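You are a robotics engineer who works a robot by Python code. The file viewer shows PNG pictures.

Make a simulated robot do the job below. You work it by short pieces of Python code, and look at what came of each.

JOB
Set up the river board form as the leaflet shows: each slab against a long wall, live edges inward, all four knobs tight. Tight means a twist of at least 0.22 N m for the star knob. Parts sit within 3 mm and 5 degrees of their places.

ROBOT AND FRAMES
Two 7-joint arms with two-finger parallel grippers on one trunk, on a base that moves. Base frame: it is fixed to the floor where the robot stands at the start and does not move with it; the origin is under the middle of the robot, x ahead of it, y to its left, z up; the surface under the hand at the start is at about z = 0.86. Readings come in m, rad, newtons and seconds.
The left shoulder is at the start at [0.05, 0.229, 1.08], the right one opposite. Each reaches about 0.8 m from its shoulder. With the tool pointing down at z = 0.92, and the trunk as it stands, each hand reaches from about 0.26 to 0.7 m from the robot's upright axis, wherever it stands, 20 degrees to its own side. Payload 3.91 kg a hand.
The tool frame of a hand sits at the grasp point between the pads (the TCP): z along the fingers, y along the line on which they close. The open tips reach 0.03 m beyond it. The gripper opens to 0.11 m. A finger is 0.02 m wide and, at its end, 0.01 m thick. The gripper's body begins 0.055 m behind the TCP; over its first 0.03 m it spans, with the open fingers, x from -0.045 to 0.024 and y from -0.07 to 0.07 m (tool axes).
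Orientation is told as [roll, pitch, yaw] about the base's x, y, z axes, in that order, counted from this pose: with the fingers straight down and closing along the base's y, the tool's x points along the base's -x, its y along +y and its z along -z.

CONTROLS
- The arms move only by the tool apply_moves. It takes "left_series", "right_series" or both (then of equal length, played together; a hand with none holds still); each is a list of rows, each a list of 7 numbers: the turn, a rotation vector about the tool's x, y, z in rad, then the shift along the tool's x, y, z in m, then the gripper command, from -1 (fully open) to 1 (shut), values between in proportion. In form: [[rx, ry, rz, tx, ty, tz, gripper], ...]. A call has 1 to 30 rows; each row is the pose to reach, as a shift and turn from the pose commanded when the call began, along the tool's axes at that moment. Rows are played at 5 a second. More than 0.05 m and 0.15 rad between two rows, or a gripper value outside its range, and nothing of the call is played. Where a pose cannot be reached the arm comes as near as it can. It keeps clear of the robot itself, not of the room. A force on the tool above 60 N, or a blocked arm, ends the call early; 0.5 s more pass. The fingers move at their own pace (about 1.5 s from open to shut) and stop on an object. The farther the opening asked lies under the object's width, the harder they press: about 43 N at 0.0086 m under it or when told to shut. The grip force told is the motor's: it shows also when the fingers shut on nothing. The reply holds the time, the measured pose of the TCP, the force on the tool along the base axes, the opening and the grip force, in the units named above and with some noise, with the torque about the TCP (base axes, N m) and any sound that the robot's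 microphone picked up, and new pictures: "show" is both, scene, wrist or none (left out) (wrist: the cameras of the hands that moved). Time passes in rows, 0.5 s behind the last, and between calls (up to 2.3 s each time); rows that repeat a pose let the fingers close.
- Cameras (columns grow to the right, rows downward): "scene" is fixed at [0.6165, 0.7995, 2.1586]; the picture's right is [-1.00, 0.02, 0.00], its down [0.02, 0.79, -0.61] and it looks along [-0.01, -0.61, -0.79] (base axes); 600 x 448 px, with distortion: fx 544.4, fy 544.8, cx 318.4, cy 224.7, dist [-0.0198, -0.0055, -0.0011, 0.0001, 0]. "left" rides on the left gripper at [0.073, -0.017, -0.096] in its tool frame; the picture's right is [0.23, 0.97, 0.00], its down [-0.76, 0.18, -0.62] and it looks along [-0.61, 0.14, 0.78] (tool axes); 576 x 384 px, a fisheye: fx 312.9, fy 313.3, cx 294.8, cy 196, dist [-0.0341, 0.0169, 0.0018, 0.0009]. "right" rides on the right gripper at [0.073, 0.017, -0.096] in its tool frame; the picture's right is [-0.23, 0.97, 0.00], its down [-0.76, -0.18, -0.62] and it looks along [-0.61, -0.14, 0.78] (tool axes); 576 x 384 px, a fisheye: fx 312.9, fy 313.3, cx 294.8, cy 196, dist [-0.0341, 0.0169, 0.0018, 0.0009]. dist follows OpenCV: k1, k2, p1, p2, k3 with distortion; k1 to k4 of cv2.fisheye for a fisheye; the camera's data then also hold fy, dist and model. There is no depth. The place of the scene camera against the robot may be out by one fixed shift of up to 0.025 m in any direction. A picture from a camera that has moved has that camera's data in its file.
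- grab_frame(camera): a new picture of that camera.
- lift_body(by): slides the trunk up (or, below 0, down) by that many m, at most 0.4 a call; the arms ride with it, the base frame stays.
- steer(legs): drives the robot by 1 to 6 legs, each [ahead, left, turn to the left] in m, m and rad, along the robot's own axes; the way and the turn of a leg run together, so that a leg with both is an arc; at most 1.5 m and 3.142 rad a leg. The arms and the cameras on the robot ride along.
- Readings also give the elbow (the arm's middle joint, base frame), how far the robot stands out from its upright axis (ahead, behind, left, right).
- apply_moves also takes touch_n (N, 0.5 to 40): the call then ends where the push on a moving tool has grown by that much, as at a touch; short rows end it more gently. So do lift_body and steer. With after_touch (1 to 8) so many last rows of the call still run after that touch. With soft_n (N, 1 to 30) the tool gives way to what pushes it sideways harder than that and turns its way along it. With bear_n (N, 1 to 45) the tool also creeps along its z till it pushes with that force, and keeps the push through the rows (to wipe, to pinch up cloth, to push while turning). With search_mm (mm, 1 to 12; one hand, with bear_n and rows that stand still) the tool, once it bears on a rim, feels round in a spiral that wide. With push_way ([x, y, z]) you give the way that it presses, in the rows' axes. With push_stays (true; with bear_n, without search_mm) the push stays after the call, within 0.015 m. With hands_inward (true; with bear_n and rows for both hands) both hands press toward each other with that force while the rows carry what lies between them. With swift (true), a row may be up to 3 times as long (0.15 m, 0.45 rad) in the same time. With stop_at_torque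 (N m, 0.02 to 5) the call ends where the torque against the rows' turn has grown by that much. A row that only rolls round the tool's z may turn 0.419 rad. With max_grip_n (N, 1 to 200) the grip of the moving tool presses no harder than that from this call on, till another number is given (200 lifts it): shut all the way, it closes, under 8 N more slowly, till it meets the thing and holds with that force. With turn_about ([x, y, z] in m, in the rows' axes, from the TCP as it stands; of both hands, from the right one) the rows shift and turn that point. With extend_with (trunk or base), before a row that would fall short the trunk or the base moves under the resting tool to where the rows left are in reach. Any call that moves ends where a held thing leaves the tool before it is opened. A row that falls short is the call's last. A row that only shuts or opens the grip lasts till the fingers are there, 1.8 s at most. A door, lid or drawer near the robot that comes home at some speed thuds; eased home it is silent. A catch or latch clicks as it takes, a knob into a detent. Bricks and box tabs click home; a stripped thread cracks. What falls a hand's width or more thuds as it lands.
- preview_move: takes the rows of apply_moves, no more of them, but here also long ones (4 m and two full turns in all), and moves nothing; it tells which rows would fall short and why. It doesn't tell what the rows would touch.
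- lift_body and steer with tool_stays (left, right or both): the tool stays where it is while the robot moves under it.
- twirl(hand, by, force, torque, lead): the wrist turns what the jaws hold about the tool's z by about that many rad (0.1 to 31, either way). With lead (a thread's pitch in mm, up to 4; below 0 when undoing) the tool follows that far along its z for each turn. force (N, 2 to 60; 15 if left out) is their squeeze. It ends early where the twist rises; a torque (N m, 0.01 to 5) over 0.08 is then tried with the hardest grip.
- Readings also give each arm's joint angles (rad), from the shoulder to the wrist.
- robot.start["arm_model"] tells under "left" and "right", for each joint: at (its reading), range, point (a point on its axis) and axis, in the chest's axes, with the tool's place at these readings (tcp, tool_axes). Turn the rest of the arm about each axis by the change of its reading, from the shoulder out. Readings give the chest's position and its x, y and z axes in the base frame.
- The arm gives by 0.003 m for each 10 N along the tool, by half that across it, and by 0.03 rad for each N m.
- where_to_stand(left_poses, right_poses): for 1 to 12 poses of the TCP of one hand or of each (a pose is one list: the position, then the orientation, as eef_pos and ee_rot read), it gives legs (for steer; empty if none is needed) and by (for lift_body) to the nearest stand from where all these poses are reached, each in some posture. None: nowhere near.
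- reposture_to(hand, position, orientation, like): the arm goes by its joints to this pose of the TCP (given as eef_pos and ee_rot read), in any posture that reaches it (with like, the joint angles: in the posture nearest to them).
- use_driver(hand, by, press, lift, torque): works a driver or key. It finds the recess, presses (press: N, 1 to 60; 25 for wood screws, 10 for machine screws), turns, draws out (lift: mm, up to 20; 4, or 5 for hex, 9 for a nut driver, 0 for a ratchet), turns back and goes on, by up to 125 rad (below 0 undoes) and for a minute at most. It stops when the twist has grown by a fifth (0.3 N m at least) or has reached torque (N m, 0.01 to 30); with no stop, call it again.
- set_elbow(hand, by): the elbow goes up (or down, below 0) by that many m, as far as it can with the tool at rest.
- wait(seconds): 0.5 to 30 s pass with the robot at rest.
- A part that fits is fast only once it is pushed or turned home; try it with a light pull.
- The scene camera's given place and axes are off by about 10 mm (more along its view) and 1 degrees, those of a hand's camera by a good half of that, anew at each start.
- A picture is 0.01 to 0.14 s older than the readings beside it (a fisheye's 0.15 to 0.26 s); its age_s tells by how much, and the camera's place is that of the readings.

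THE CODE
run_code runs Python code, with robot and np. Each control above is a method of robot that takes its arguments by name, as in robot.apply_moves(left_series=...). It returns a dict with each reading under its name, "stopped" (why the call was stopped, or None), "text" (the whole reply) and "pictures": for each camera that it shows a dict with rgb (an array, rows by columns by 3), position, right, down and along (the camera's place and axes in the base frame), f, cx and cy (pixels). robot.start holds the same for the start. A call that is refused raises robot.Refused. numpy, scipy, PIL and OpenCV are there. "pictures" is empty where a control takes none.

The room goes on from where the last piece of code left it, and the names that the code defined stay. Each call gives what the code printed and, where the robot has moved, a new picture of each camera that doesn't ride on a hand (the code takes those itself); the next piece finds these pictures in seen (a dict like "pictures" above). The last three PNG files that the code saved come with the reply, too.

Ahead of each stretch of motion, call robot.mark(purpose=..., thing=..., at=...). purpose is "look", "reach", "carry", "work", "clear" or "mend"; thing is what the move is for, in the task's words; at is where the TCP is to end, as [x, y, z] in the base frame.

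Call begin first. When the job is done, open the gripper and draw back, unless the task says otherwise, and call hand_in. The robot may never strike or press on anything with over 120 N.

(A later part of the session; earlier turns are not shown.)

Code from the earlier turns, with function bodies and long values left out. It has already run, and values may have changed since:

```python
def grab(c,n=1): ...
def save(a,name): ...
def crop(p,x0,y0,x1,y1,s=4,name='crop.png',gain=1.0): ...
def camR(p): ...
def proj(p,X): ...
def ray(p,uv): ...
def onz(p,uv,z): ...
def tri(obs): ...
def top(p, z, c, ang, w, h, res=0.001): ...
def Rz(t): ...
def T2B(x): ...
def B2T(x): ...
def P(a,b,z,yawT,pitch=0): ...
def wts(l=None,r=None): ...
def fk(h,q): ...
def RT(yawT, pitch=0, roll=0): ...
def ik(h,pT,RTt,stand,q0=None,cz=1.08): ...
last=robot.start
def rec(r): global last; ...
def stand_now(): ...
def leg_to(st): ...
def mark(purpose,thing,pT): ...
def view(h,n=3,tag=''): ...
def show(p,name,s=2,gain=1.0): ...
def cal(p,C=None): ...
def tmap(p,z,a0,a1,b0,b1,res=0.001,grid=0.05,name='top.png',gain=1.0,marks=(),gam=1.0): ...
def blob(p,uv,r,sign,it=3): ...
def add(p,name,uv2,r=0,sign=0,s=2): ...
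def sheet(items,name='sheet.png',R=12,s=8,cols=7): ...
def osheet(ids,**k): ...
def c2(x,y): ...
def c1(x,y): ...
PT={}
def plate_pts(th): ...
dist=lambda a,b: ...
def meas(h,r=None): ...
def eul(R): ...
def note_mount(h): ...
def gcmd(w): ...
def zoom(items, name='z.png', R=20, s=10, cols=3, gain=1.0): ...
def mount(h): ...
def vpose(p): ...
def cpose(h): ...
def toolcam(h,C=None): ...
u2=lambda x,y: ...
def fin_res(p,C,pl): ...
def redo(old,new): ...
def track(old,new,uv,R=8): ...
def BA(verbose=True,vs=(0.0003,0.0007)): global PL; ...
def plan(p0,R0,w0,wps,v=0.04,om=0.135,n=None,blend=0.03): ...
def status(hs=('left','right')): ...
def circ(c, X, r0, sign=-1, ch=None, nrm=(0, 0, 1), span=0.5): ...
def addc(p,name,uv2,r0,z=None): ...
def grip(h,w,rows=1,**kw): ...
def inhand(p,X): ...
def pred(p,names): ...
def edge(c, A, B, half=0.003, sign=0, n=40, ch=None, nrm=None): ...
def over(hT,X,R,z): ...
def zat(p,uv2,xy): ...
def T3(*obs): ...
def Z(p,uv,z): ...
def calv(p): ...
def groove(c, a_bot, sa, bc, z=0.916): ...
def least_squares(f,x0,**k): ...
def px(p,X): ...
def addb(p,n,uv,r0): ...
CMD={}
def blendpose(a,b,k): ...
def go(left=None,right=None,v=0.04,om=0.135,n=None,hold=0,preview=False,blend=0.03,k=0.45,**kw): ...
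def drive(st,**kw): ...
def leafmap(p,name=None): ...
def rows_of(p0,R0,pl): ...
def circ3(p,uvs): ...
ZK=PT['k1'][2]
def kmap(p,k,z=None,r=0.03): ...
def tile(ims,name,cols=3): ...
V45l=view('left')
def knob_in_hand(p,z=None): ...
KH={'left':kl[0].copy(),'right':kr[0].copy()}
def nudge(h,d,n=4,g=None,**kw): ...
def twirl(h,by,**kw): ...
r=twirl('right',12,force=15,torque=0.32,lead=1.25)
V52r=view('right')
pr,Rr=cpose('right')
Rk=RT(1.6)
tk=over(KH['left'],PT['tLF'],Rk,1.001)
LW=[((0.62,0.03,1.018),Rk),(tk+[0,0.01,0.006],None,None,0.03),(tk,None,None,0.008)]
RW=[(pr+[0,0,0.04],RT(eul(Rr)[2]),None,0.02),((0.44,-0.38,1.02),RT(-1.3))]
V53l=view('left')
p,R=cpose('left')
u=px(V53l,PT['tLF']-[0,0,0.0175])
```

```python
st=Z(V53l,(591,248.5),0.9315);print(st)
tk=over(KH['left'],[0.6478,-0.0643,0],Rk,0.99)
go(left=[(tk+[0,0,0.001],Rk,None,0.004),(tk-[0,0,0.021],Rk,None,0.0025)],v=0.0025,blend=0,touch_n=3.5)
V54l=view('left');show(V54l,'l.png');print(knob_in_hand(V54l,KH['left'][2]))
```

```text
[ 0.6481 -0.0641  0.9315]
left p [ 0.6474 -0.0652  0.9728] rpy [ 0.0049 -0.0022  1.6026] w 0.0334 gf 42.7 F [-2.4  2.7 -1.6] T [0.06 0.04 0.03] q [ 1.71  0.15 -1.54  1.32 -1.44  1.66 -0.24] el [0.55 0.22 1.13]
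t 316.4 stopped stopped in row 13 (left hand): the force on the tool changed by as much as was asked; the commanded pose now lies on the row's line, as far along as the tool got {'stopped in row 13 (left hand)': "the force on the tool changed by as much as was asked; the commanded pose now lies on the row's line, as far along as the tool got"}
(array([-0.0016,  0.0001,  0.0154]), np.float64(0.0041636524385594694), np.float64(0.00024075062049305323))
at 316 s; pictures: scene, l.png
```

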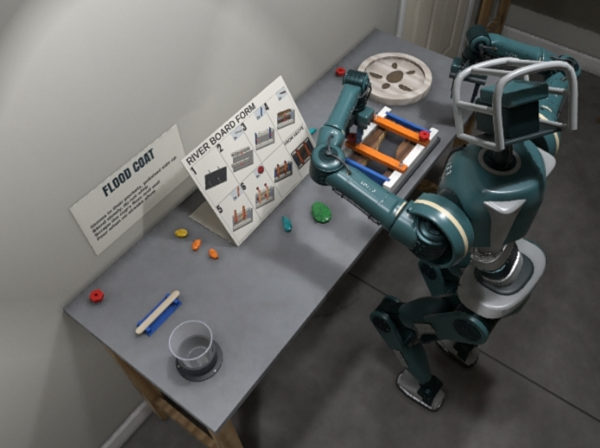

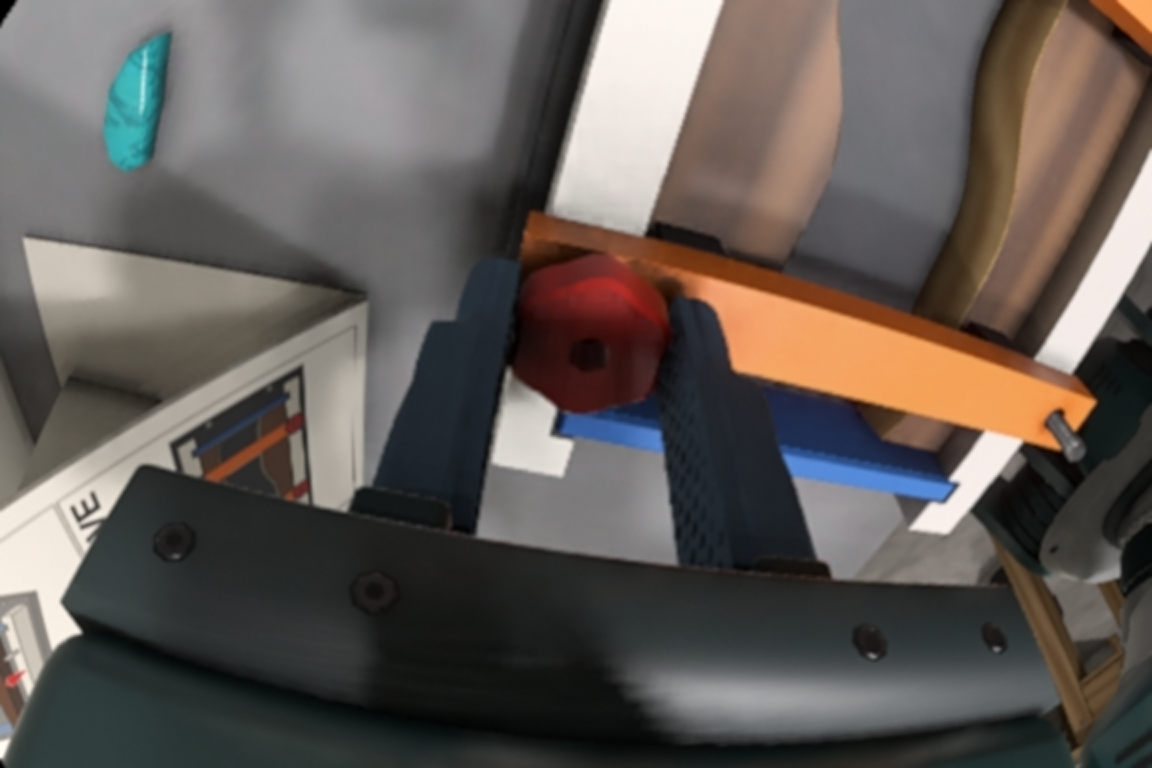

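```python
mark('work','star knob',[PT['tLF'][0],PT['tLF'][1],0.9685])
nudge('left',[-0.0005,0.0018,0.0],n=2,g=0.042)
V55l=view('left');print(knob_in_hand(V55l,0.0150))
r=twirl('left',31,force=15,torque=0.32,lead=1.25);print(r['text'][-160:])
V56l=view('left');show(V56l,'l.png');print(knob_in_hand(V56l,0.015))
```

```text
left p [ 0.6486 -0.0651  0.9741] rpy [ 0.0016 -0.0018  1.6022] w 0.0415 gf 0.0 F [0.2 0.7 0.3] T [0.   0.   0.02] q [ 1.72  0.15 -1.54  1.32 -1.44  1.66 -0.24] el [0.55 0.21 1.14]
t 317.4 stopped None {}
(array([-0.0011,  0.0002,  0.015 ]), np.float64(0.004149510938429453), np.float64(0.0003062057522408225))
left p [ 0.6476 -0.0653  0.9712] rpy [ 0.0086 -0.0073 -0.6759] w 0.0522 gf 0.1 F [ 0.5  1.  -0.4] T [-0.01 -0.01  0.02] q [ 1.65  0.15 -1.45  1.34 -1.54  1.72 -2.51] el [0.55 0.21 1.11]
t 380.1 stopped None {'left_mean force': [0.1, 0.09, -0.04], 'right_mean force': [-0.07, -0.07, 0.0], 'fingers rolled': 17.977, 'strokes': 7}
 0.599]
chest position: [0.1356, -0.0925, 1.0894]
chest axes: [[0.7223, -0.6916, 0.0], [0.6916, 0.7223, 0.0], [0.0, 0.0, 1.0]]
fingers rolled: 17.977
strokes: 7
(array([-0.    ,  0.0002,  0.015 ]), np.float64(0.004214150627847472), np.float64(0.0001568128252367646))
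at 380 s; pictures: scene, l.png
```

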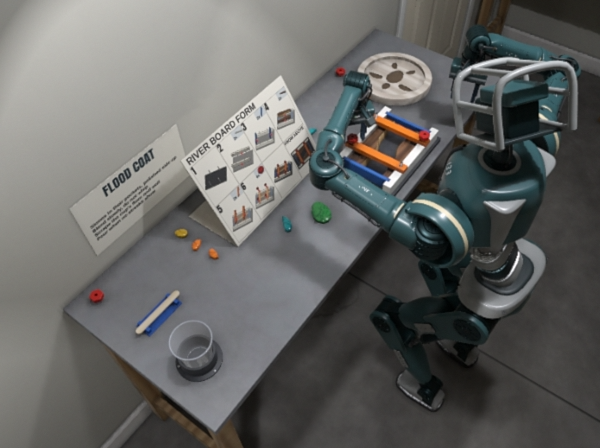

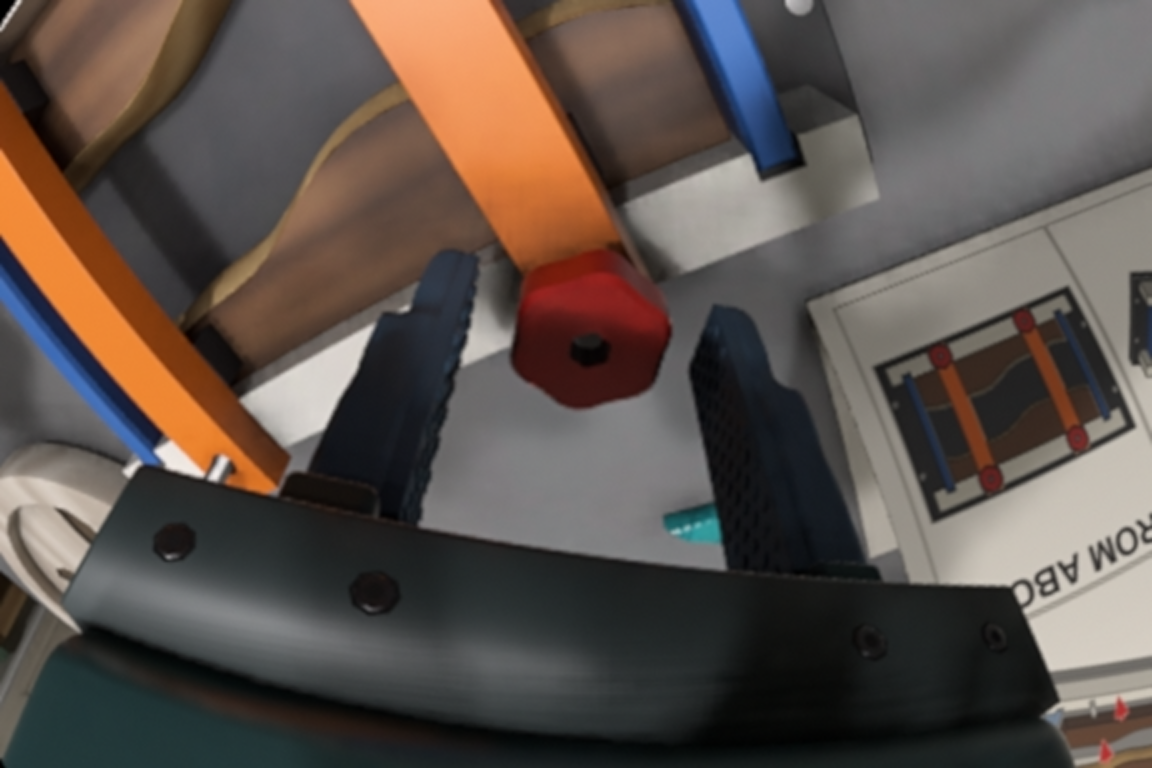

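```python
r=twirl('left',18,force=15,torque=0.32,lead=1.25);print(r['text'][-160:])
V57l=view('left');show(V57l,'l.png');print(knob_in_hand(V57l,0.015))
```

```text
left p [ 0.6474 -0.065   0.9694] rpy [-0.0084  0.0018  1.3013] w 0.0524 gf 0.0 F [ 0.2  0.1 -0.1] T [-0.01  0.01 -0.04] q [ 1.65  0.15 -1.46  1.34 -1.53  1.7  -0.53] el [0.55 0.22 1.12]
t 437.4 stopped the twist at the wrist rose to the torque asked for {'left_mean force': [-0.29, -0.23, 0.23], 'right_mean force': [-0.06, -0.1, 0.12], 'fingers rolled': 8.831, 'strokes': 6}
: [[0.7223, -0.6916, 0.0], [0.6916, 0.7223, 0.0], [0.0, 0.0, 1.0]]
fingers rolled: 8.831
strokes: 6
stopped: the twist at the wrist rose to the torque asked for
(array([-0.0004,  0.0001,  0.015 ]), np.float64(0.004139135143004584), np.float64(0.00041623699388662865))
at 437 s; pictures: scene, l.png
```

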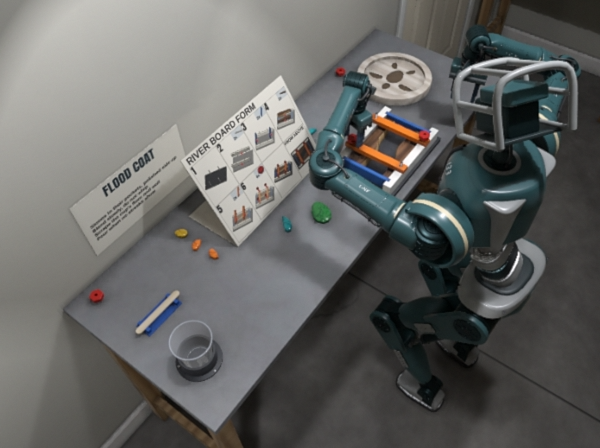

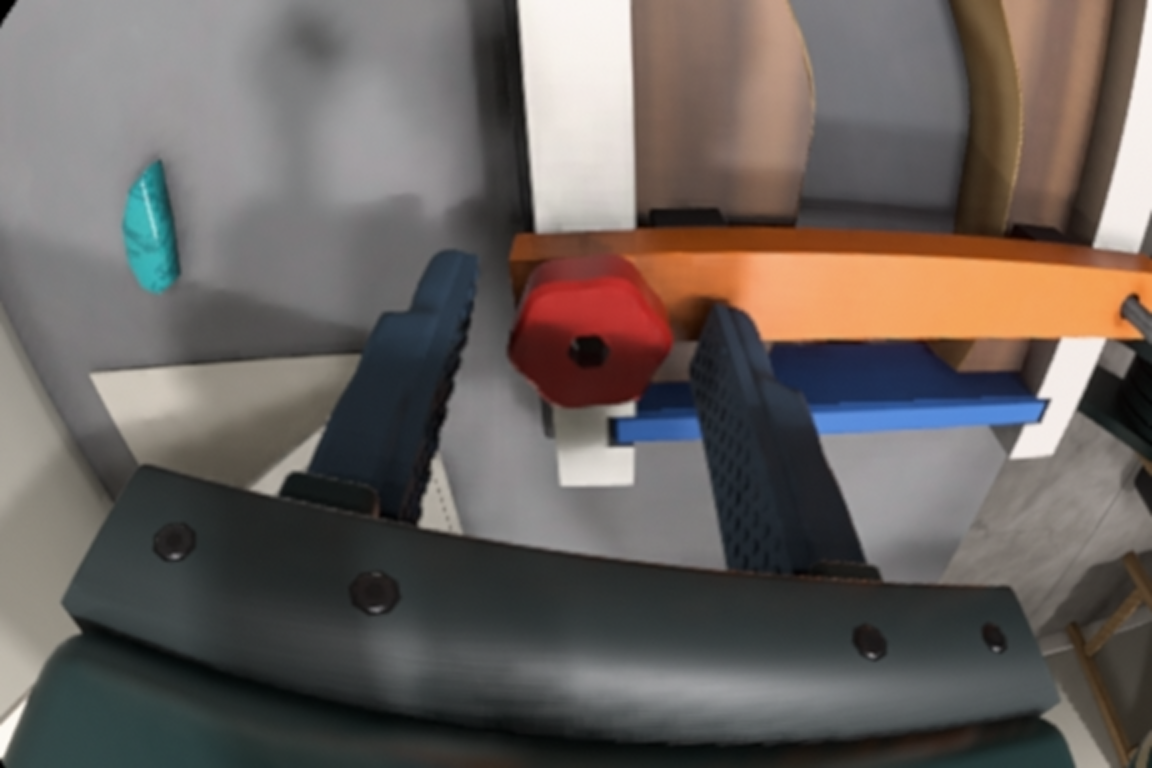

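```python
addc(V45l,'k3',(809,486),0.004);BA(['k3','k4'])
p,R=cpose('left');k3=PT['k3'].copy()
mark('reach','star knob',[k3[0],k3[1],0.896])
go(left=[(p+[0,0,0.04],RT(1.3),None,0.02),((0.60,0.10,1.02),RT(0.85))])
drive((0.212,0.525,-0.35))
LW=[((0.80,0.68,1.0),RT(0.2)),((k3[0]-0.022,k3[1],0.955),RT(0.03))]
go(left=LW+[((k3[0],k3[1],0.896),None)],preview=True)
```

```text
k3 [0.912  0.7592 0.8818] r 0.00403 e 0.00026 was [0.9124 0.7591 0.8818]
cost 136.3 nobs 109
left [-0.0001 -0.001   0.0021 -0.0069 -0.0003 -0.0003] sd [0.0002 0.0007 0.0008 0.0013 0.0008 0.0006]
right [ 0.0034 -0.006  -0.0015  0.0034 -0.0214 -0.0046] sd [0.0003 0.0007 0.0008 0.0014 0.0013 0.0009]
scene [ 0.0108 -0.007   0.0235  0.0188  0.0041  0.0028] sd [0.0029 0.0042 0.0015 0.0026 0.0018 0.0011]
PL [ 0.5596 -0.1345 -0.0006  0.0877  0.07    0.8752  0.9489  0.0501  0.1573  0.8751  0.1087  0.1646] 
 sd [0.0001 0.0001 0.0007 0.0001 0.0001 0.0011 0.001  0.0001 0.0002 0.0011 0.0003 0.0003]
k3 [0.9121 0.7591 0.8814] [0.0005 0.0005 0.0011]
k4 [ 0.9134 -0.3919  0.881 ] [0.0021 0.0021 0.0011]
bad [(1, 'bLN', array([ 1. , -0.5])), (1, 'bLF', array([ 0.9, -1.1])), (1, 'cLN', array([-0.1,  1.3])), (2, 'bLF', array([ 1.1, -0.4])), (5, 'k4', array([0.2, 1.1])), (9, 'cRN', array([1.4, 0.6])), (23, 'sLF', array([ 0.1, -0.9])), (26, 'k4', array([-0.3,  0.9])), (30, 'tRF', array([-0.6, -1.1]))]
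dv big {2: array([ 0.0123, -0.0051, -0.0041,  0.0002, -0.0114,  0.0119]), 3: array([ 0.0099, -0.004 , -0.0034, -0.0006, -0.0092,  0.0151]), 26: array([-0.0002,  0.0004, -0.0002,  0.0011,  0.0013,  0.0006]), 30: array([-0.0004,  0.0002, -0.0002,  0.0004, -0.0004,  0.0014]), 62: array([-0.0001, -0.0017,  0.0011, -0.0017, -0.0018, -0.0026])}
left p [0.5996 0.0991 1.0196] rpy [-0.0036 -0.0013  0.856 ] w 0.0524 gf 0.0 F [ 0.5  0.4 -0.4] T [0.02 0.   0.  ] q [ 1.74  0.69 -1.4   1.86 -1.36  1.79 -0.96] el [0.51 0.38 1.14]
t 439.7 stopped None {}
[ 0.2106  0.5209 -0.345 ]
left p [0.6567 0.5178 1.0209] rpy [-0.0015 -0.0023  0.6362] w 0.0524 gf 0.1 F [ 0.  -0.7 -0.3] T [-0.03 -0.01  0.  ] q [ 1.74  0.69 -1.4   1.86 -1.36  1.79 -0.96] el [0.63 0.81 1.14]
right p [0.3953 0.0855 1.0188] rpy [-0.0011  0.0014 -1.5239] w 0.0529 gf 0.0 F [-0.6  0.3 -0.2] T [-0.01  0.01 -0.02] q [ 1.52  1.44 -1.08  2.18 -1.31  1.93 -1.18] el [ 0.14 -0.02  1.1 ]
t 444.7 stopped None {}
13 every row is in reach
at 445 s; pictures: scene
```

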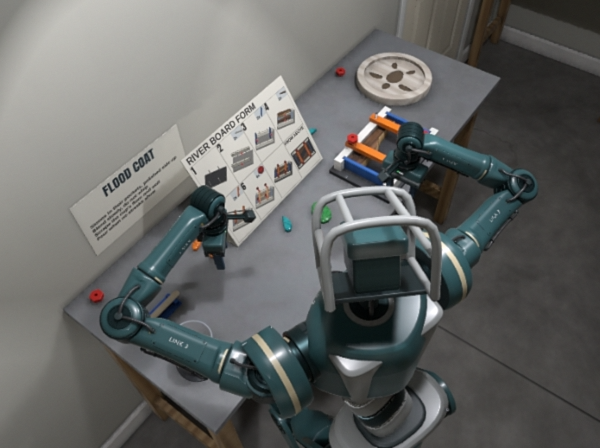

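```python
go(left=LW,hold=2)
V58l=view('left');show(V58l,'l.png');print(pred(V58l,['k3']));tile([kmap(V58l,'k3')],'m1.png')
S11=view('scene',8);crop(S11,50,200,170,330,8,'c1.png',1.2)
c=cal(V58l);X=circ(c,PT['k3'],0.004,ch=c['rgb'][...,0]);print(X)
```

```text
left p [0.8903 0.7583 0.9534] rpy [0.0022 0.0019 0.0281] w 0.0524 gf 0.1 F [-0.  -0.8  0.6] T [ 0.01 -0.01  0.07] q [ 1.63  0.88 -1.48  0.96 -1.62  1.71 -2.69] el [0.62 0.86 1.11]
t 447.4 stopped None {'left_mean force': [0.39, 0.12, -0.54], 'right_mean force': [-0.02, -0.37, 0.4]}
{'k3': array([572.4, 302.8])}
(array([0.9122, 0.7565, 0.8814]), np.float64(0.004131716253802453), np.float64(0.0001828122991259986))
at 447 s; pictures: scene, l.png, m1.png, c1.png
```

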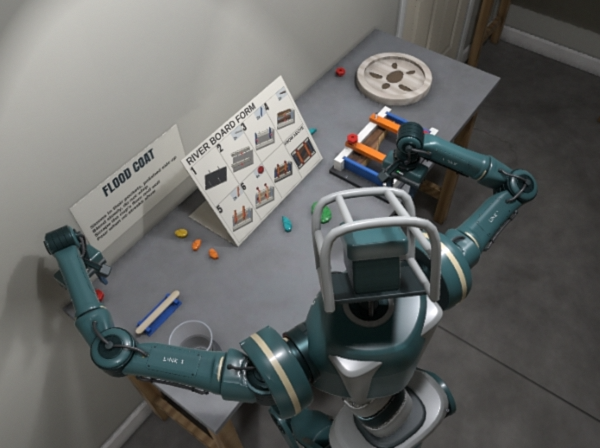

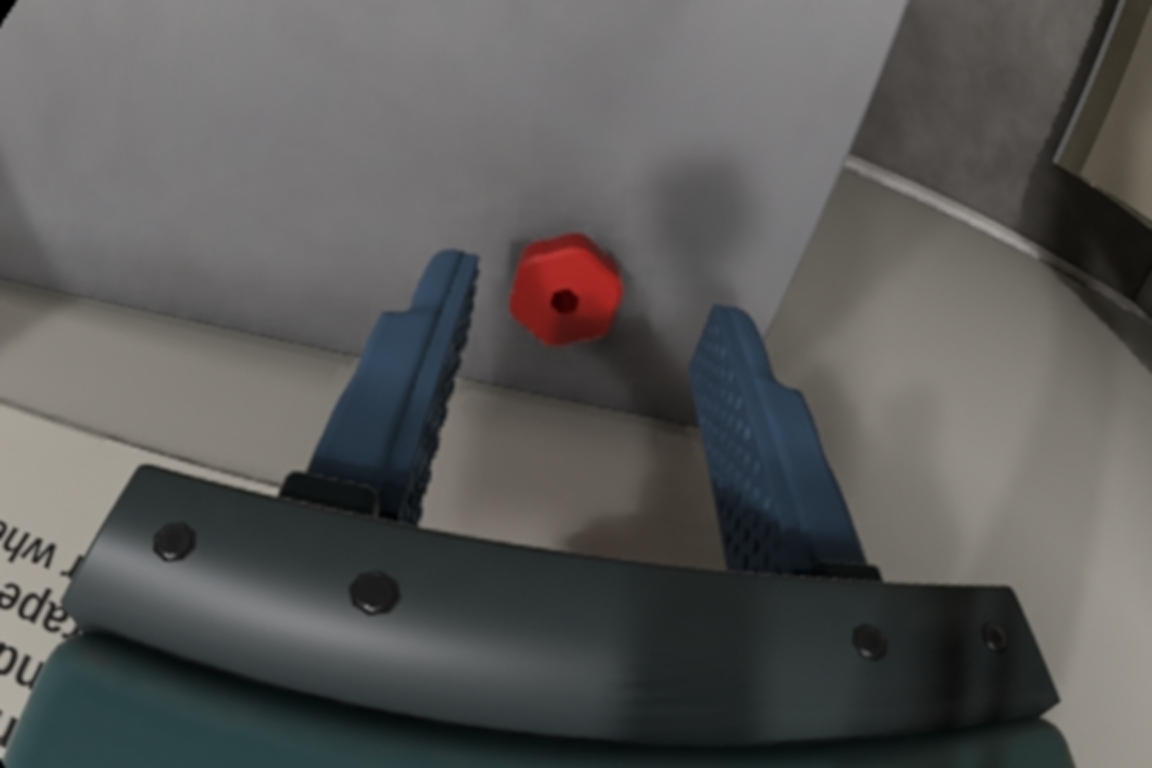

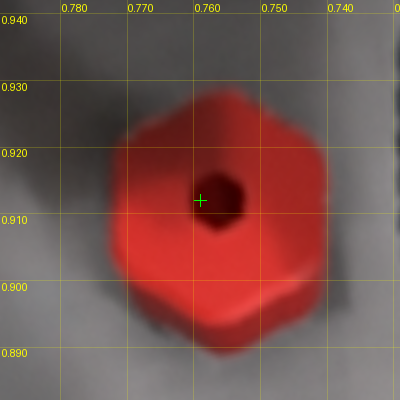

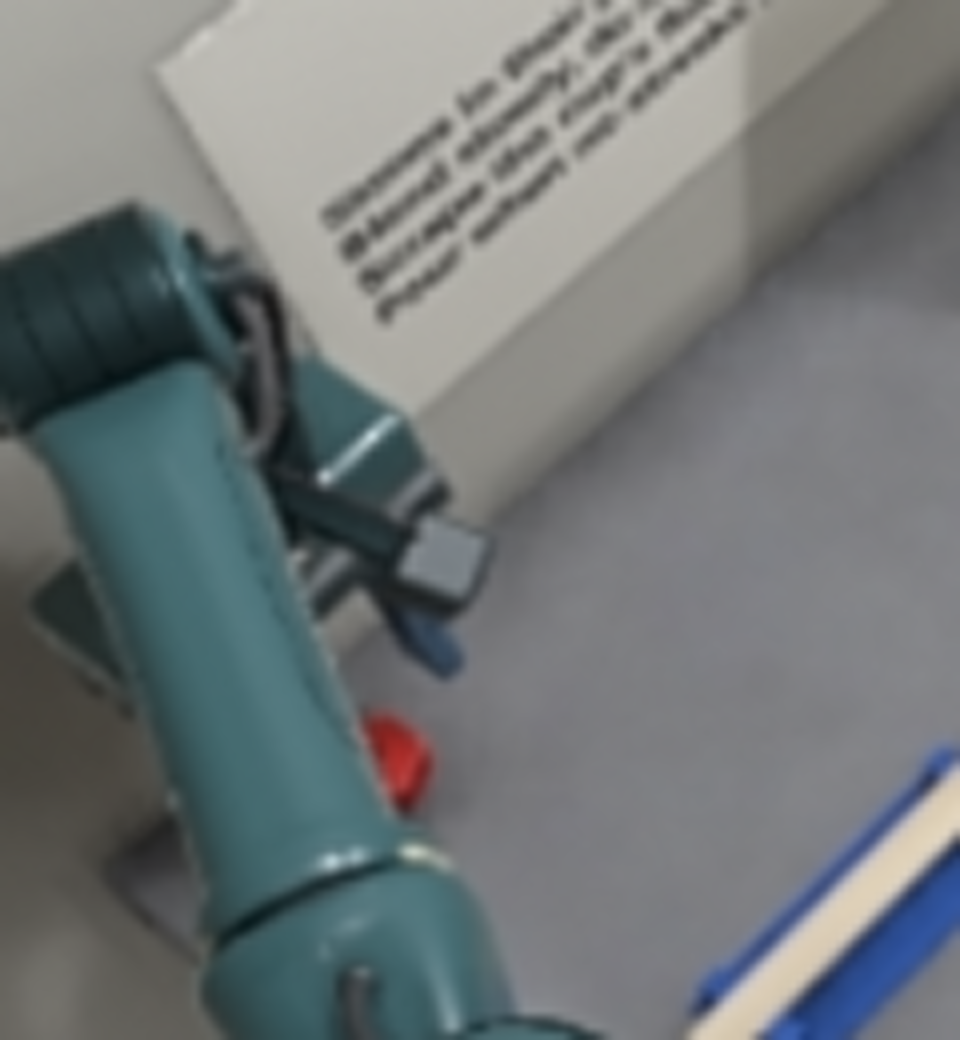

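```python
gl=np.array([0.9126,0.757,0.8962])
go(left=[(gl+[0,0,0.03],RT(0.0),0.048),(gl,None)],v=0.006,blend=0.003,touch_n=5)
if last['stopped'] is None:
    V59l=view('left');print(knob_in_hand(V59l))
    grip('left',0.0)
    V60l=view('left');show(V60l,'l.png');kl=knob_in_hand(V60l);print(kl)
```

```text
left p [0.9126 0.7566 0.8959] rpy [0.0005 0.0031 0.0034] w 0.0485 gf 0.1 F [ 0.4  0.2 -0.1] T [-0.02 -0.    0.03] q [ 1.53  0.79 -1.48  0.78 -1.63  1.59 -2.8 ] el [0.62 0.84 1.08]
t 450.7 stopped None {}
(array([-0.0101, -0.0071,  0.0141]), np.float64(0.006217100646485308), np.float64(0.0011925210541779408))
left p [0.9143 0.7566 0.8947] rpy [-0.0004  0.0026 -0.0039] w 0.0338 gf 43.6 F [-0.5 -0.3  1. ] T [ 0.    0.01 -0.04] q [ 1.53  0.79 -1.48  0.78 -1.63  1.59 -2.81] el [0.62 0.84 1.08]
t 451.5 stopped None {'left_mean force': [0.0, -0.1, -0.18], 'right_mean force': [-0.02, 0.14, 0.05]}
(array([-0.0066, -0.0066,  0.013 ]), np.float64(0.004845218853025838), np.float64(0.0009592965243239547))
at 452 s; pictures: scene, l.png
```

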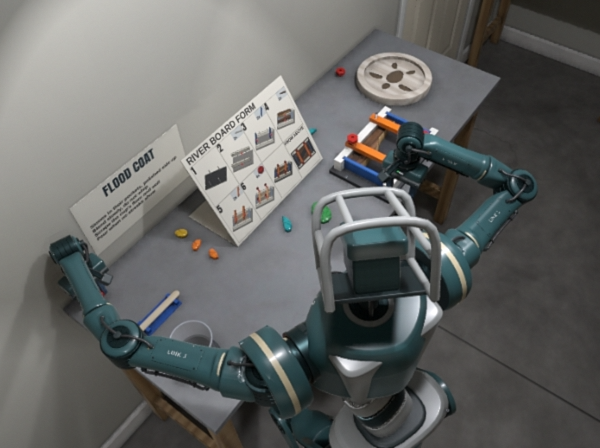

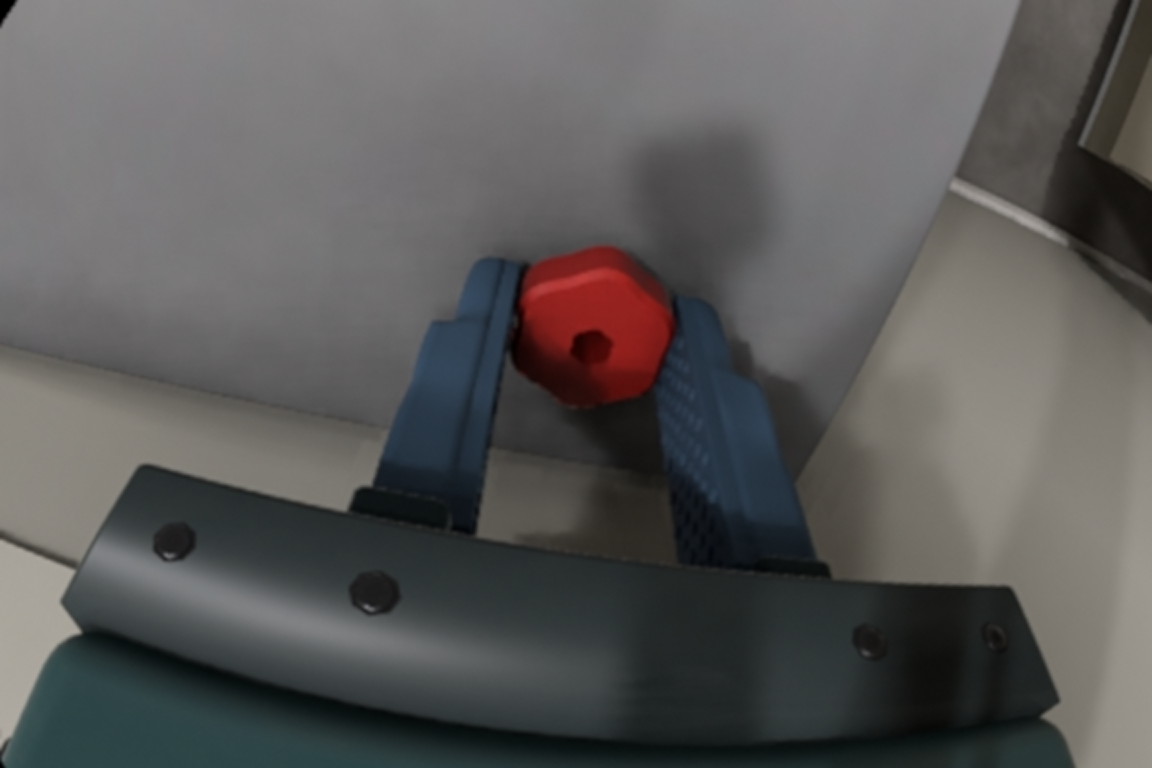

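```python
def knob_in_hand(p,z=None,uv=None):
    h=p['hand'];tc=dict(toolcam(h),rgb=p['rgb']);z=vpose(p)[0][2]-ZK if z is None else z
    X=np.array([0,0,z])
    if uv is not None:
        d=ray(tc,u2(*uv))[0];X=tc['position']+d*(z-tc['position'][2])/d[2]
    return circ(tc,X,0.0042,ch=p['rgb'][...,0])
kl=knob_in_hand(V60l,0.0138,(591,348));print(kl);KH['left']=kl[0].copy()
mark('carry','star knob',[PT['tLN'][0],PT['tLN'][1],0.973])
pl,Rl=cpose('left')
LW=[(pl+[-0.006,0,0.035],None,None,0.025),((0.80,0.71,1.0),RT(0.6)),((0.64,0.60,1.02),RT(1.9)),((0.53,0.50,1.02),RT(3.0))]
go(left=LW,om=0.143,preview=True)
go(left=LW,om=0.143)
drive((0.2,-0.14,0.42))
```

```text
(array([0.0016, 0.0001, 0.0138]), np.float64(0.004268985417002827), np.float64(0.00018252752653514503))
25 every row is in reach
left p [0.5288 0.5035 1.0189] rpy [0.0012 0.0009 2.9964] w 0.0338 gf 43.1 F [-0.4 -0.5 -0.3] T [-0.01 -0.02  0.01] q [ 1.91  0.6  -1.48  2.19 -1.18  1.63  1.82] el [0.63 0.79 1.18]
t 456.9 stopped None {}
[ 0.2067 -0.1375  0.426 ]
left p [0.446  0.0694 1.02  ] rpy [ 0.0015  0.0018 -2.5163] w 0.0338 gf 43.0 F [-0.4  0.2  0.8] T [-0.01  0.   -0.04] q [ 1.91  0.6  -1.48  2.19 -1.18  1.64  1.82] el [0.32 0.34 1.18]
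right p [ 0.6412 -0.3229  1.0185] rpy [-0.0002  0.0017 -0.7531] w 0.0529 gf 0.1 F [ 0.1  0.4 -0.3] T [-0.01 -0.01  0.02] q [ 1.52  1.44 -1.08  2.17 -1.31  1.93 -1.18] el [ 0.53 -0.58  1.1 ]
t 463.4 stopped None {}
at 463 s; pictures: scene
```

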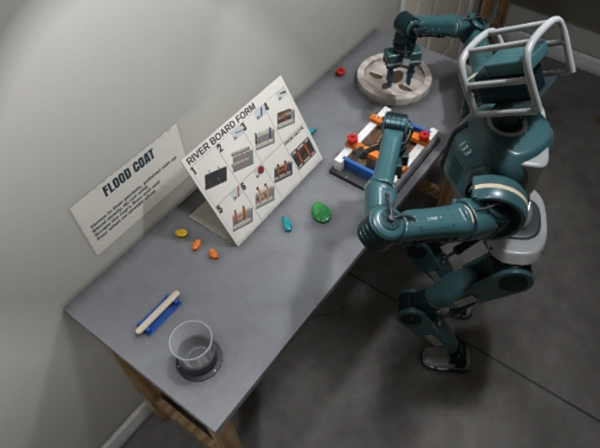

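```python
Rk=RT(-2.53);tk=over(KH['left'],PT['tLN'],Rk,1.0)
LW=[((0.468,-0.02,1.015),Rk),(tk+[0,0.008,0.005],None,None,0.03),(tk,None,None,0.008)]
go(left=LW,preview=True,hold=2)
go(left=LW,hold=2)
V61l=view('left');show(V61l,'l.png');p,R=cpose('left');print('err',tk-p,knob_in_hand(V61l,KH['left'][2],(591,348)))
u=px(V61l,PT['tLN']-[0,0,0.0175]);print(u);zoom([(V61l,u)],R=20,s=14,gain=1.3)
```

```text
7 every row is in reach
left p [ 0.4703 -0.0667  0.9983] rpy [-0.0007  0.0024 -2.5305] w 0.0338 gf 42.9 F [ 0.5  0.3 -0.5] T [ 0.02  0.01 -0.03] q [ 1.91  0.12 -1.51  1.99 -1.22  1.53  2.05] el [0.41 0.23 1.2 ]
t 465.2 stopped None {'left_mean force': [0.09, -0.11, -0.64], 'right_mean force': [-0.03, -0.18, 0.22]}
err [0.0003 0.0015 0.0017] (array([0.0018, 0.0001, 0.0138]), np.float64(0.004203406168217469), np.float64(0.00016493800551451918))
[588.2 237.6]
at 465 s; pictures: scene, l.png, z.png
```

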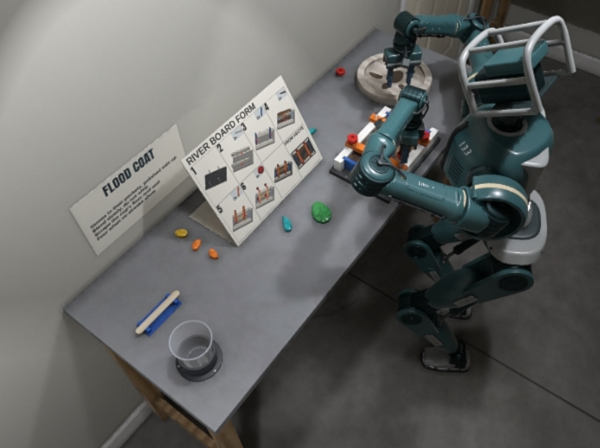

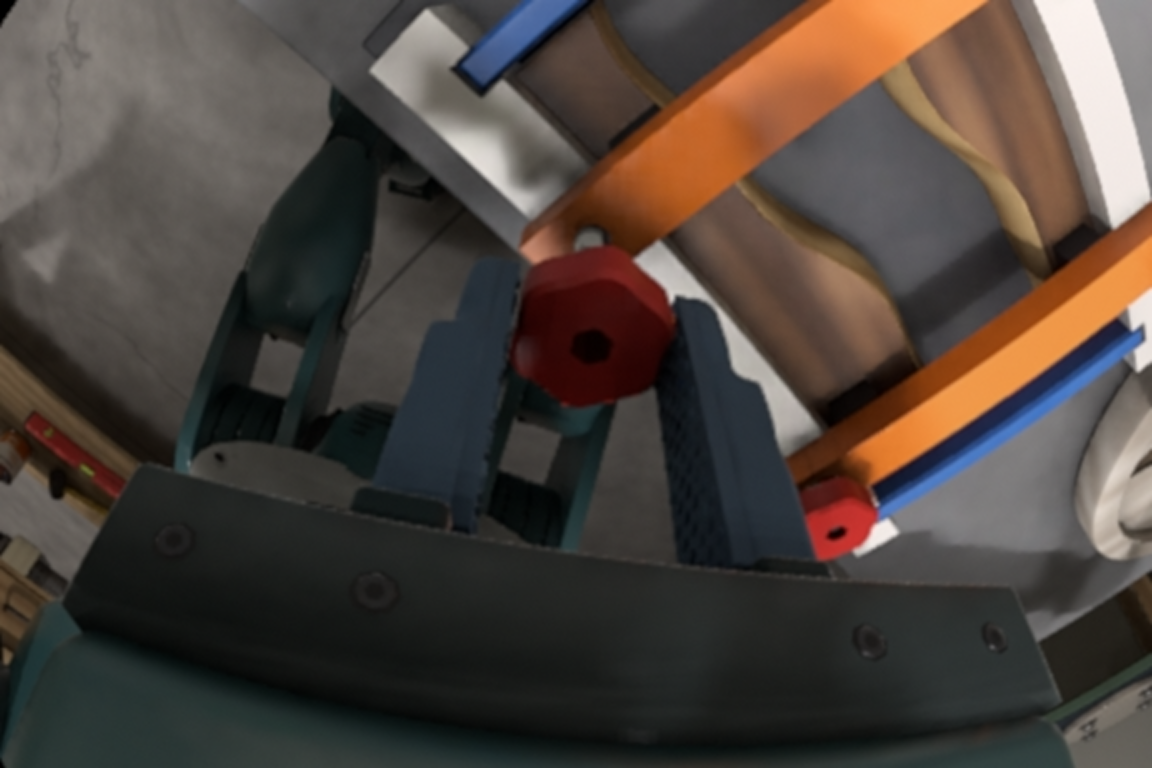

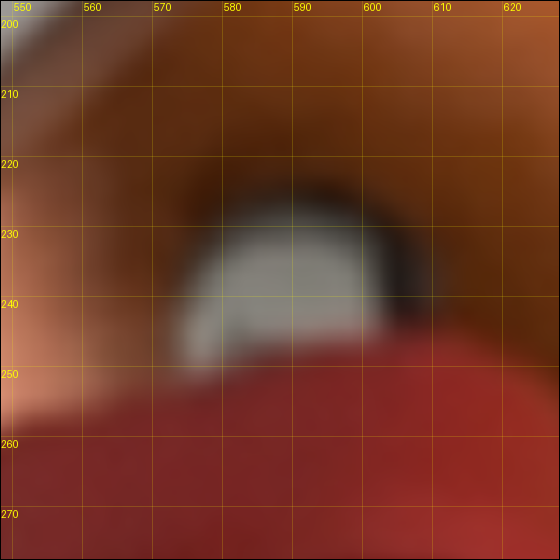

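```python
st=Z(V61l,(588.5,240.5),0.9315);print(st)
tk=over(KH['left'],[(st[0]*0.7+PT['tLN'][0]*0.3),(st[1]*0.7+PT['tLN'][1]*0.3),0],Rk,0.989)
CMD['left']=blendpose(CMD['left'],cpose('left'),0.4)
go(left=[(tk+[0,0,0.001],Rk,None,0.003),(tk-[0,0,0.021],Rk,None,0.0025)],v=0.0025,blend=0,touch_n=3.5)
V62l=view('left');show(V62l,'l.png');print(knob_in_hand(V62l,KH['left'][2],(591,348)))
```

```text
[ 0.4715 -0.0651  0.9315]
left p [ 0.4704 -0.0653  0.9722] rpy [ 0.0012  0.0023 -2.5326] w 0.0338 gf 43.3 F [ 0.3 -0.7  0.2] T [-0.06 -0.05  0.03] q [ 1.87  0.12 -1.56  2.02 -1.28  1.48  2.07] el [0.42 0.23 1.18]
t 468.4 stopped stopped in row 14 (left hand): the force on the tool changed by as much as was asked; the commanded pose now lies on the row's line, as far along as the tool got {'stopped in row 14 (left hand)': "the force on the tool changed by as much as was asked; the commanded pose now lies on the row's line, as far along as the tool got"}
(array([0.0018, 0.0001, 0.0138]), np.float64(0.0041550482117243), np.float64(0.00016458324515688567))
at 468 s; pictures: scene, l.png
```

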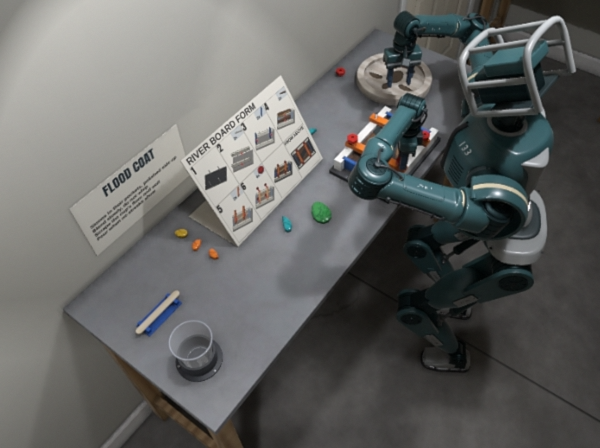

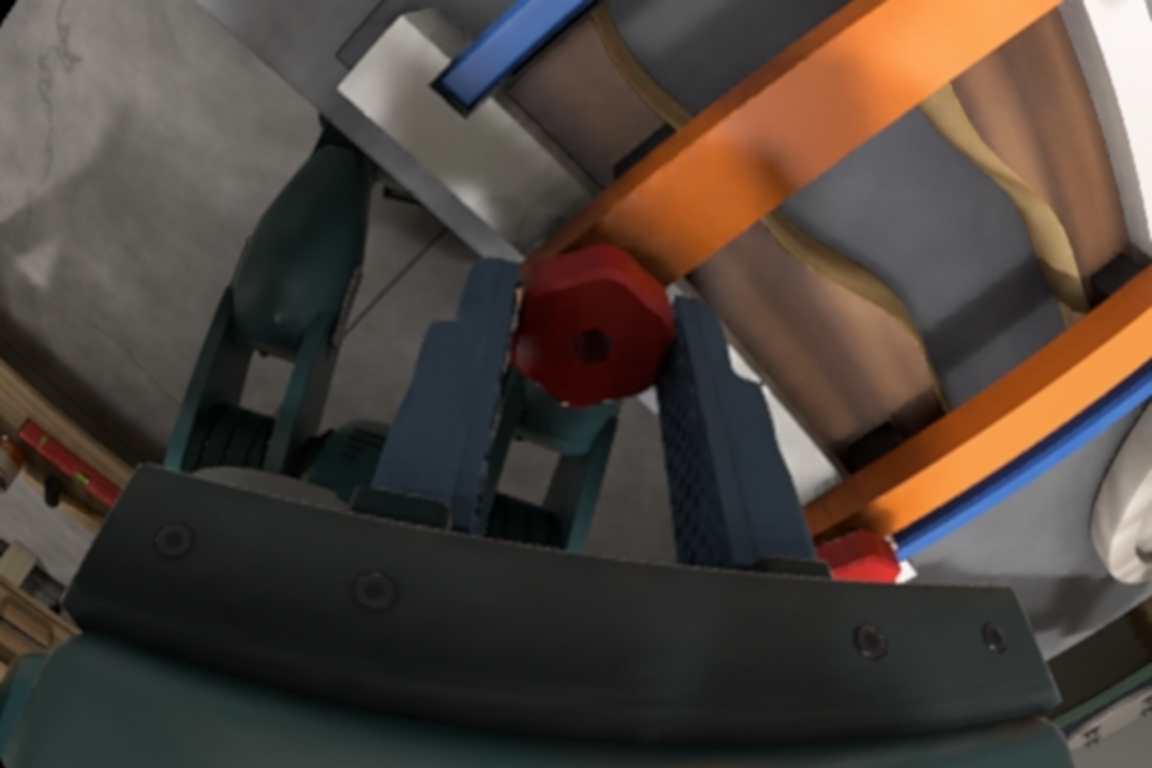

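```python
def gapmap(p,a0,b0,b1,z): return tmap(p,z,a0-0.02,a0+0.02,b0,b1,0.0001,0.005,None,gain=1.5)
tile([gapmap(V62l,0.485,-0.06,0.02,0.9155),gapmap(V62l,0.485,-0.06,0.02,0.9005),gapmap(V62l,0.485,-0.20,-0.12,0.9155),gapmap(V62l,0.485,-0.20,-0.12,0.9005),gapmap(V56l,0.635,-0.06,0.02,0.9155),gapmap(V56l,0.635,-0.06,0.02,0.9005)],'m1.png',cols=2)
```

```text
at 468 s; pictures: m1.png
```

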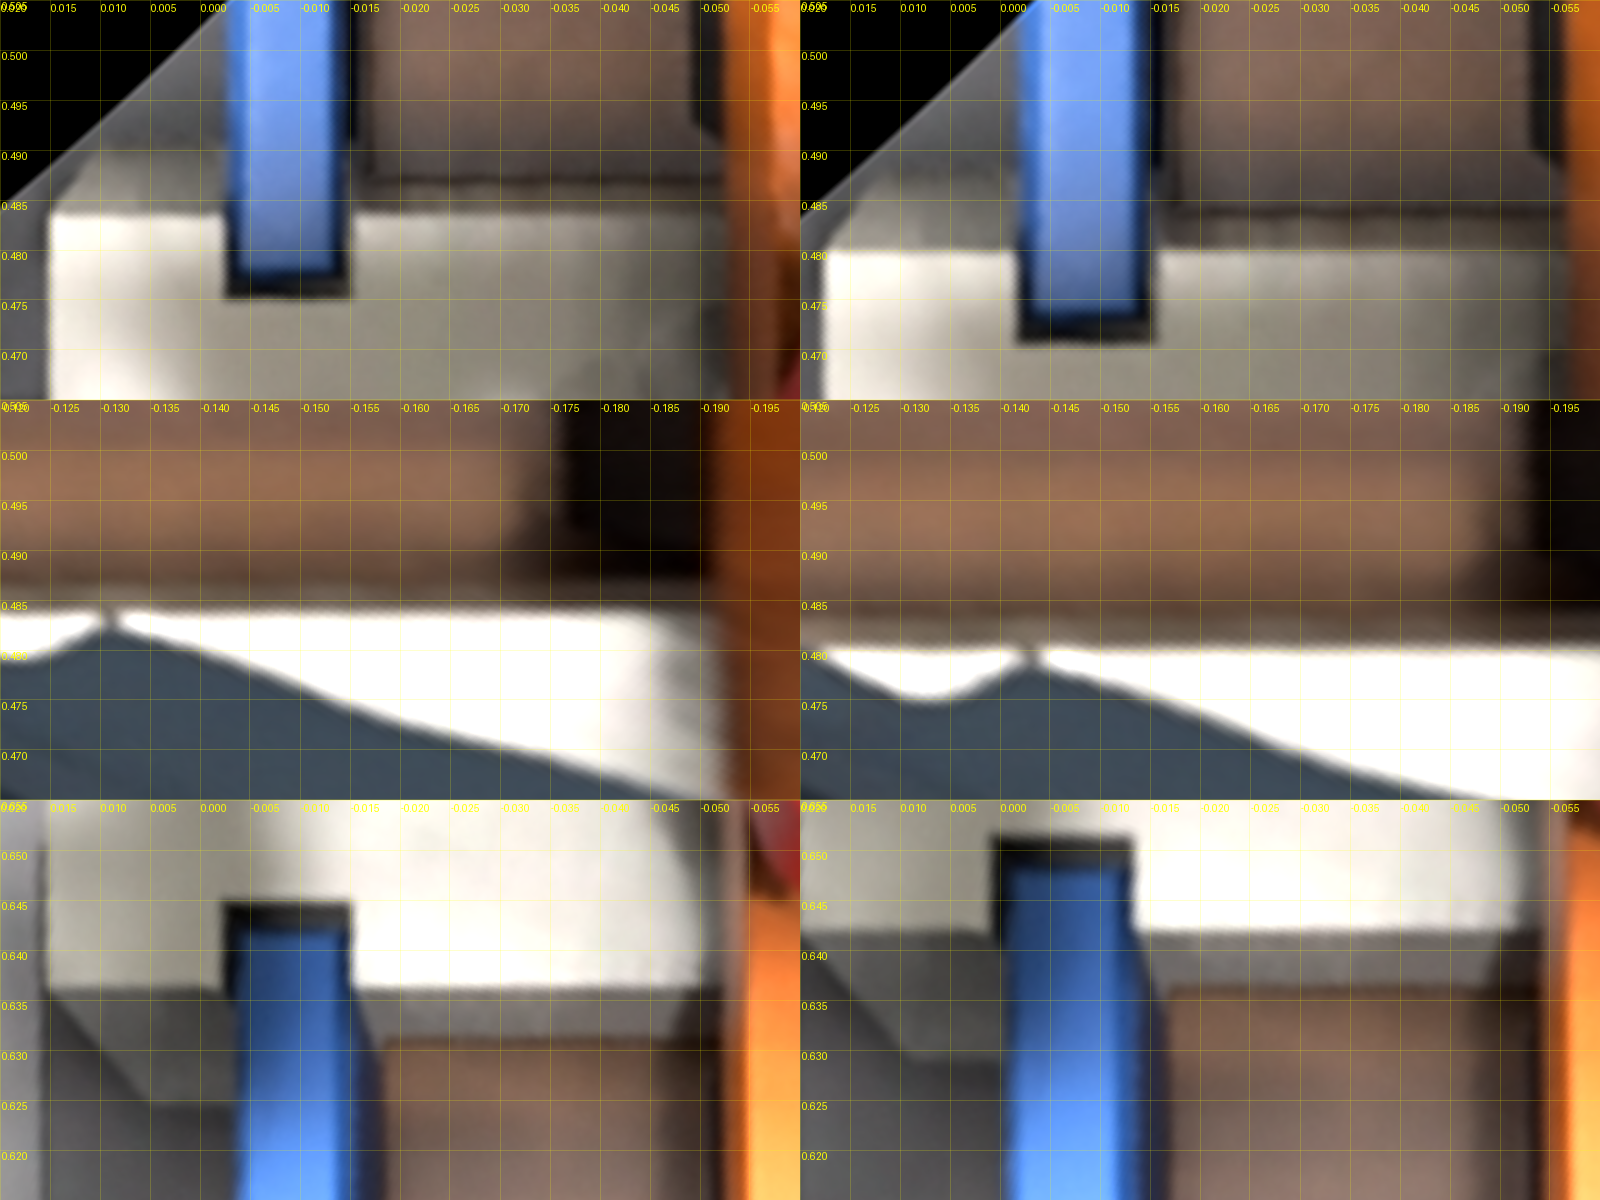

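```python
mark('work','star knob',[PT['tLN'][0],PT['tLN'][1],0.9685])
p,R=cpose('left')
nudge('left',R@[0.0017,0,0],n=2,g=0.042)
r=twirl('left',31,force=15,torque=0.32,lead=1.25);print(r['text'][-160:])
V63l=view('left');show(V63l,'l.png');print(knob_in_hand(V63l,0.014,(590,350)))
```

```text
left p [ 0.472  -0.064   0.9732] rpy [ 0.0019  0.002  -2.5341] w 0.0416 gf 0.1 F [-0.5 -0.3  0.7] T [ 0.04 -0.01 -0.01] q [ 1.87  0.12 -1.56  2.01 -1.29  1.48  2.06] el [0.42 0.23 1.18]
t 469.4 stopped None {}
left p [ 0.4711 -0.0654  0.9677] rpy [ 0.0086  0.0174 -0.9661] w 0.0521 gf 0.1 F [-0.8  0.2 -0.3] T [ 0.03 -0.02  0.01] q [ 1.55  0.07 -1.34  2.   -1.48  1.81 -2.59] el [0.44 0.22 1.09]
t 534.6 stopped None {'left_mean force': [-0.06, -0.23, 0.02], 'right_mean force': [0.09, -0.11, -0.12], 'fingers rolled': 20.42, 'strokes': 7}
, 0.599]
chest position: [0.0809, -0.2334, 1.0919]
chest axes: [[0.9773, -0.2119, 0.0], [0.2119, 0.9773, 0.0], [0.0, 0.0, 1.0]]
fingers rolled: 20.42
strokes: 7
(array([-0.0011,  0.0002,  0.014 ]), np.float64(0.0042764123482397845), np.float64(0.00029285913373175437))
at 535 s; pictures: scene, l.png
```

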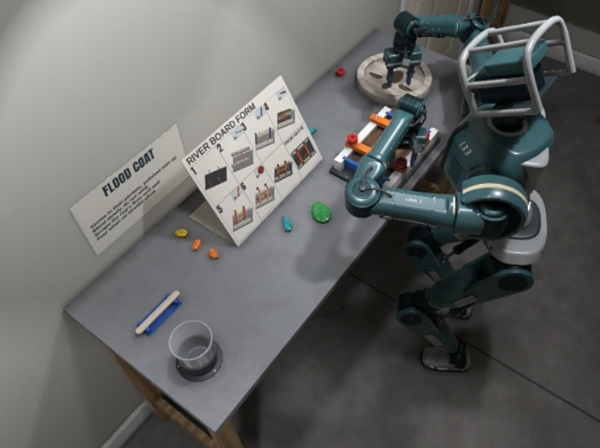

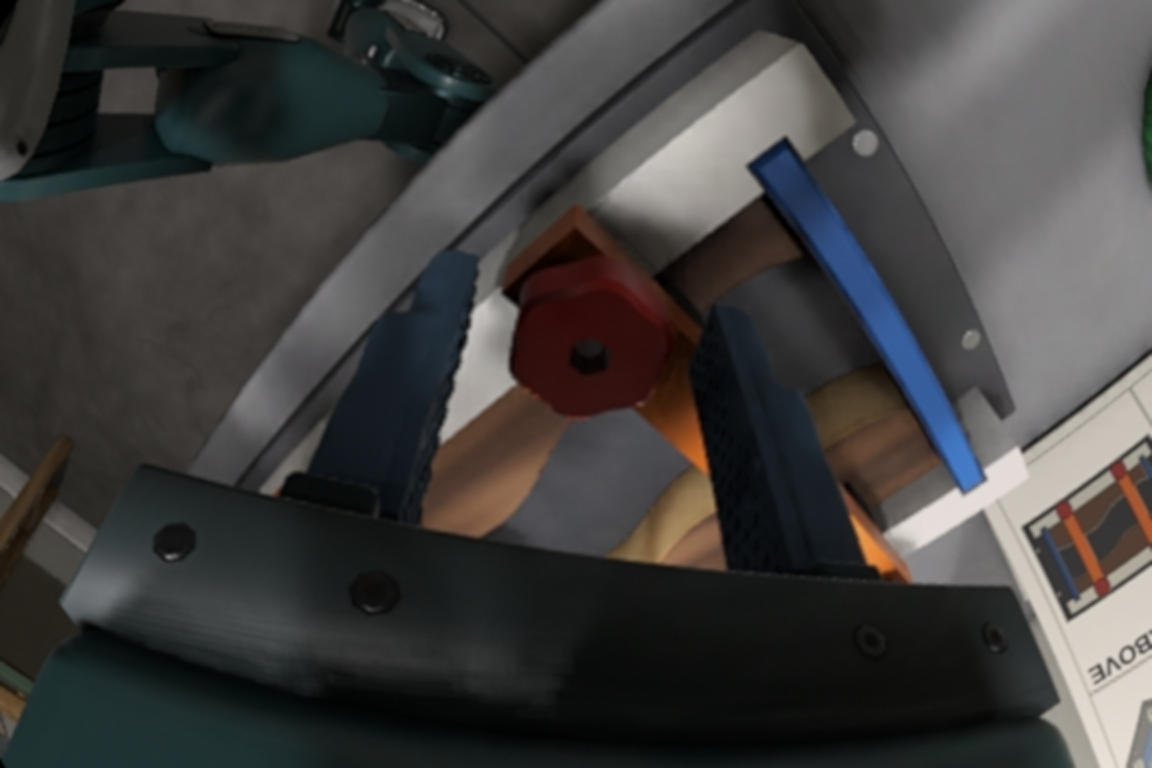

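```python
r=twirl('left',16,force=15,torque=0.32,lead=1.25);print(r['text'][-160:])
V64l=view('left');show(V64l,'l.png');print(knob_in_hand(V64l,0.014,(590,352)))
```

```text
left p [ 0.4725 -0.0652  0.9661] rpy [-0.001  -0.0092  1.8082] w 0.0525 gf 0.1 F [-0.4 -0.3  0.9] T [-0.02 -0.01 -0.04] q [ 1.66  0.1  -1.42  2.01 -1.42  1.68  0.17] el [0.43 0.23 1.12]
t 589.6 stopped the twist at the wrist rose to the torque asked for {'left_mean force': [-0.01, -0.19, -0.16], 'right_mean force': [-0.1, 0.02, 0.35], 'fingers rolled': 7.679, 'strokes': 6}
: [[0.9773, -0.2119, 0.0], [0.2119, 0.9773, 0.0], [0.0, 0.0, 1.0]]
fingers rolled: 7.679
strokes: 6
stopped: the twist at the wrist rose to the torque asked for
(array([-0.0012,  0.0007,  0.014 ]), np.float64(0.0041410728202091055), np.float64(0.0004102268476454554))
at 590 s; pictures: scene, l.png
```

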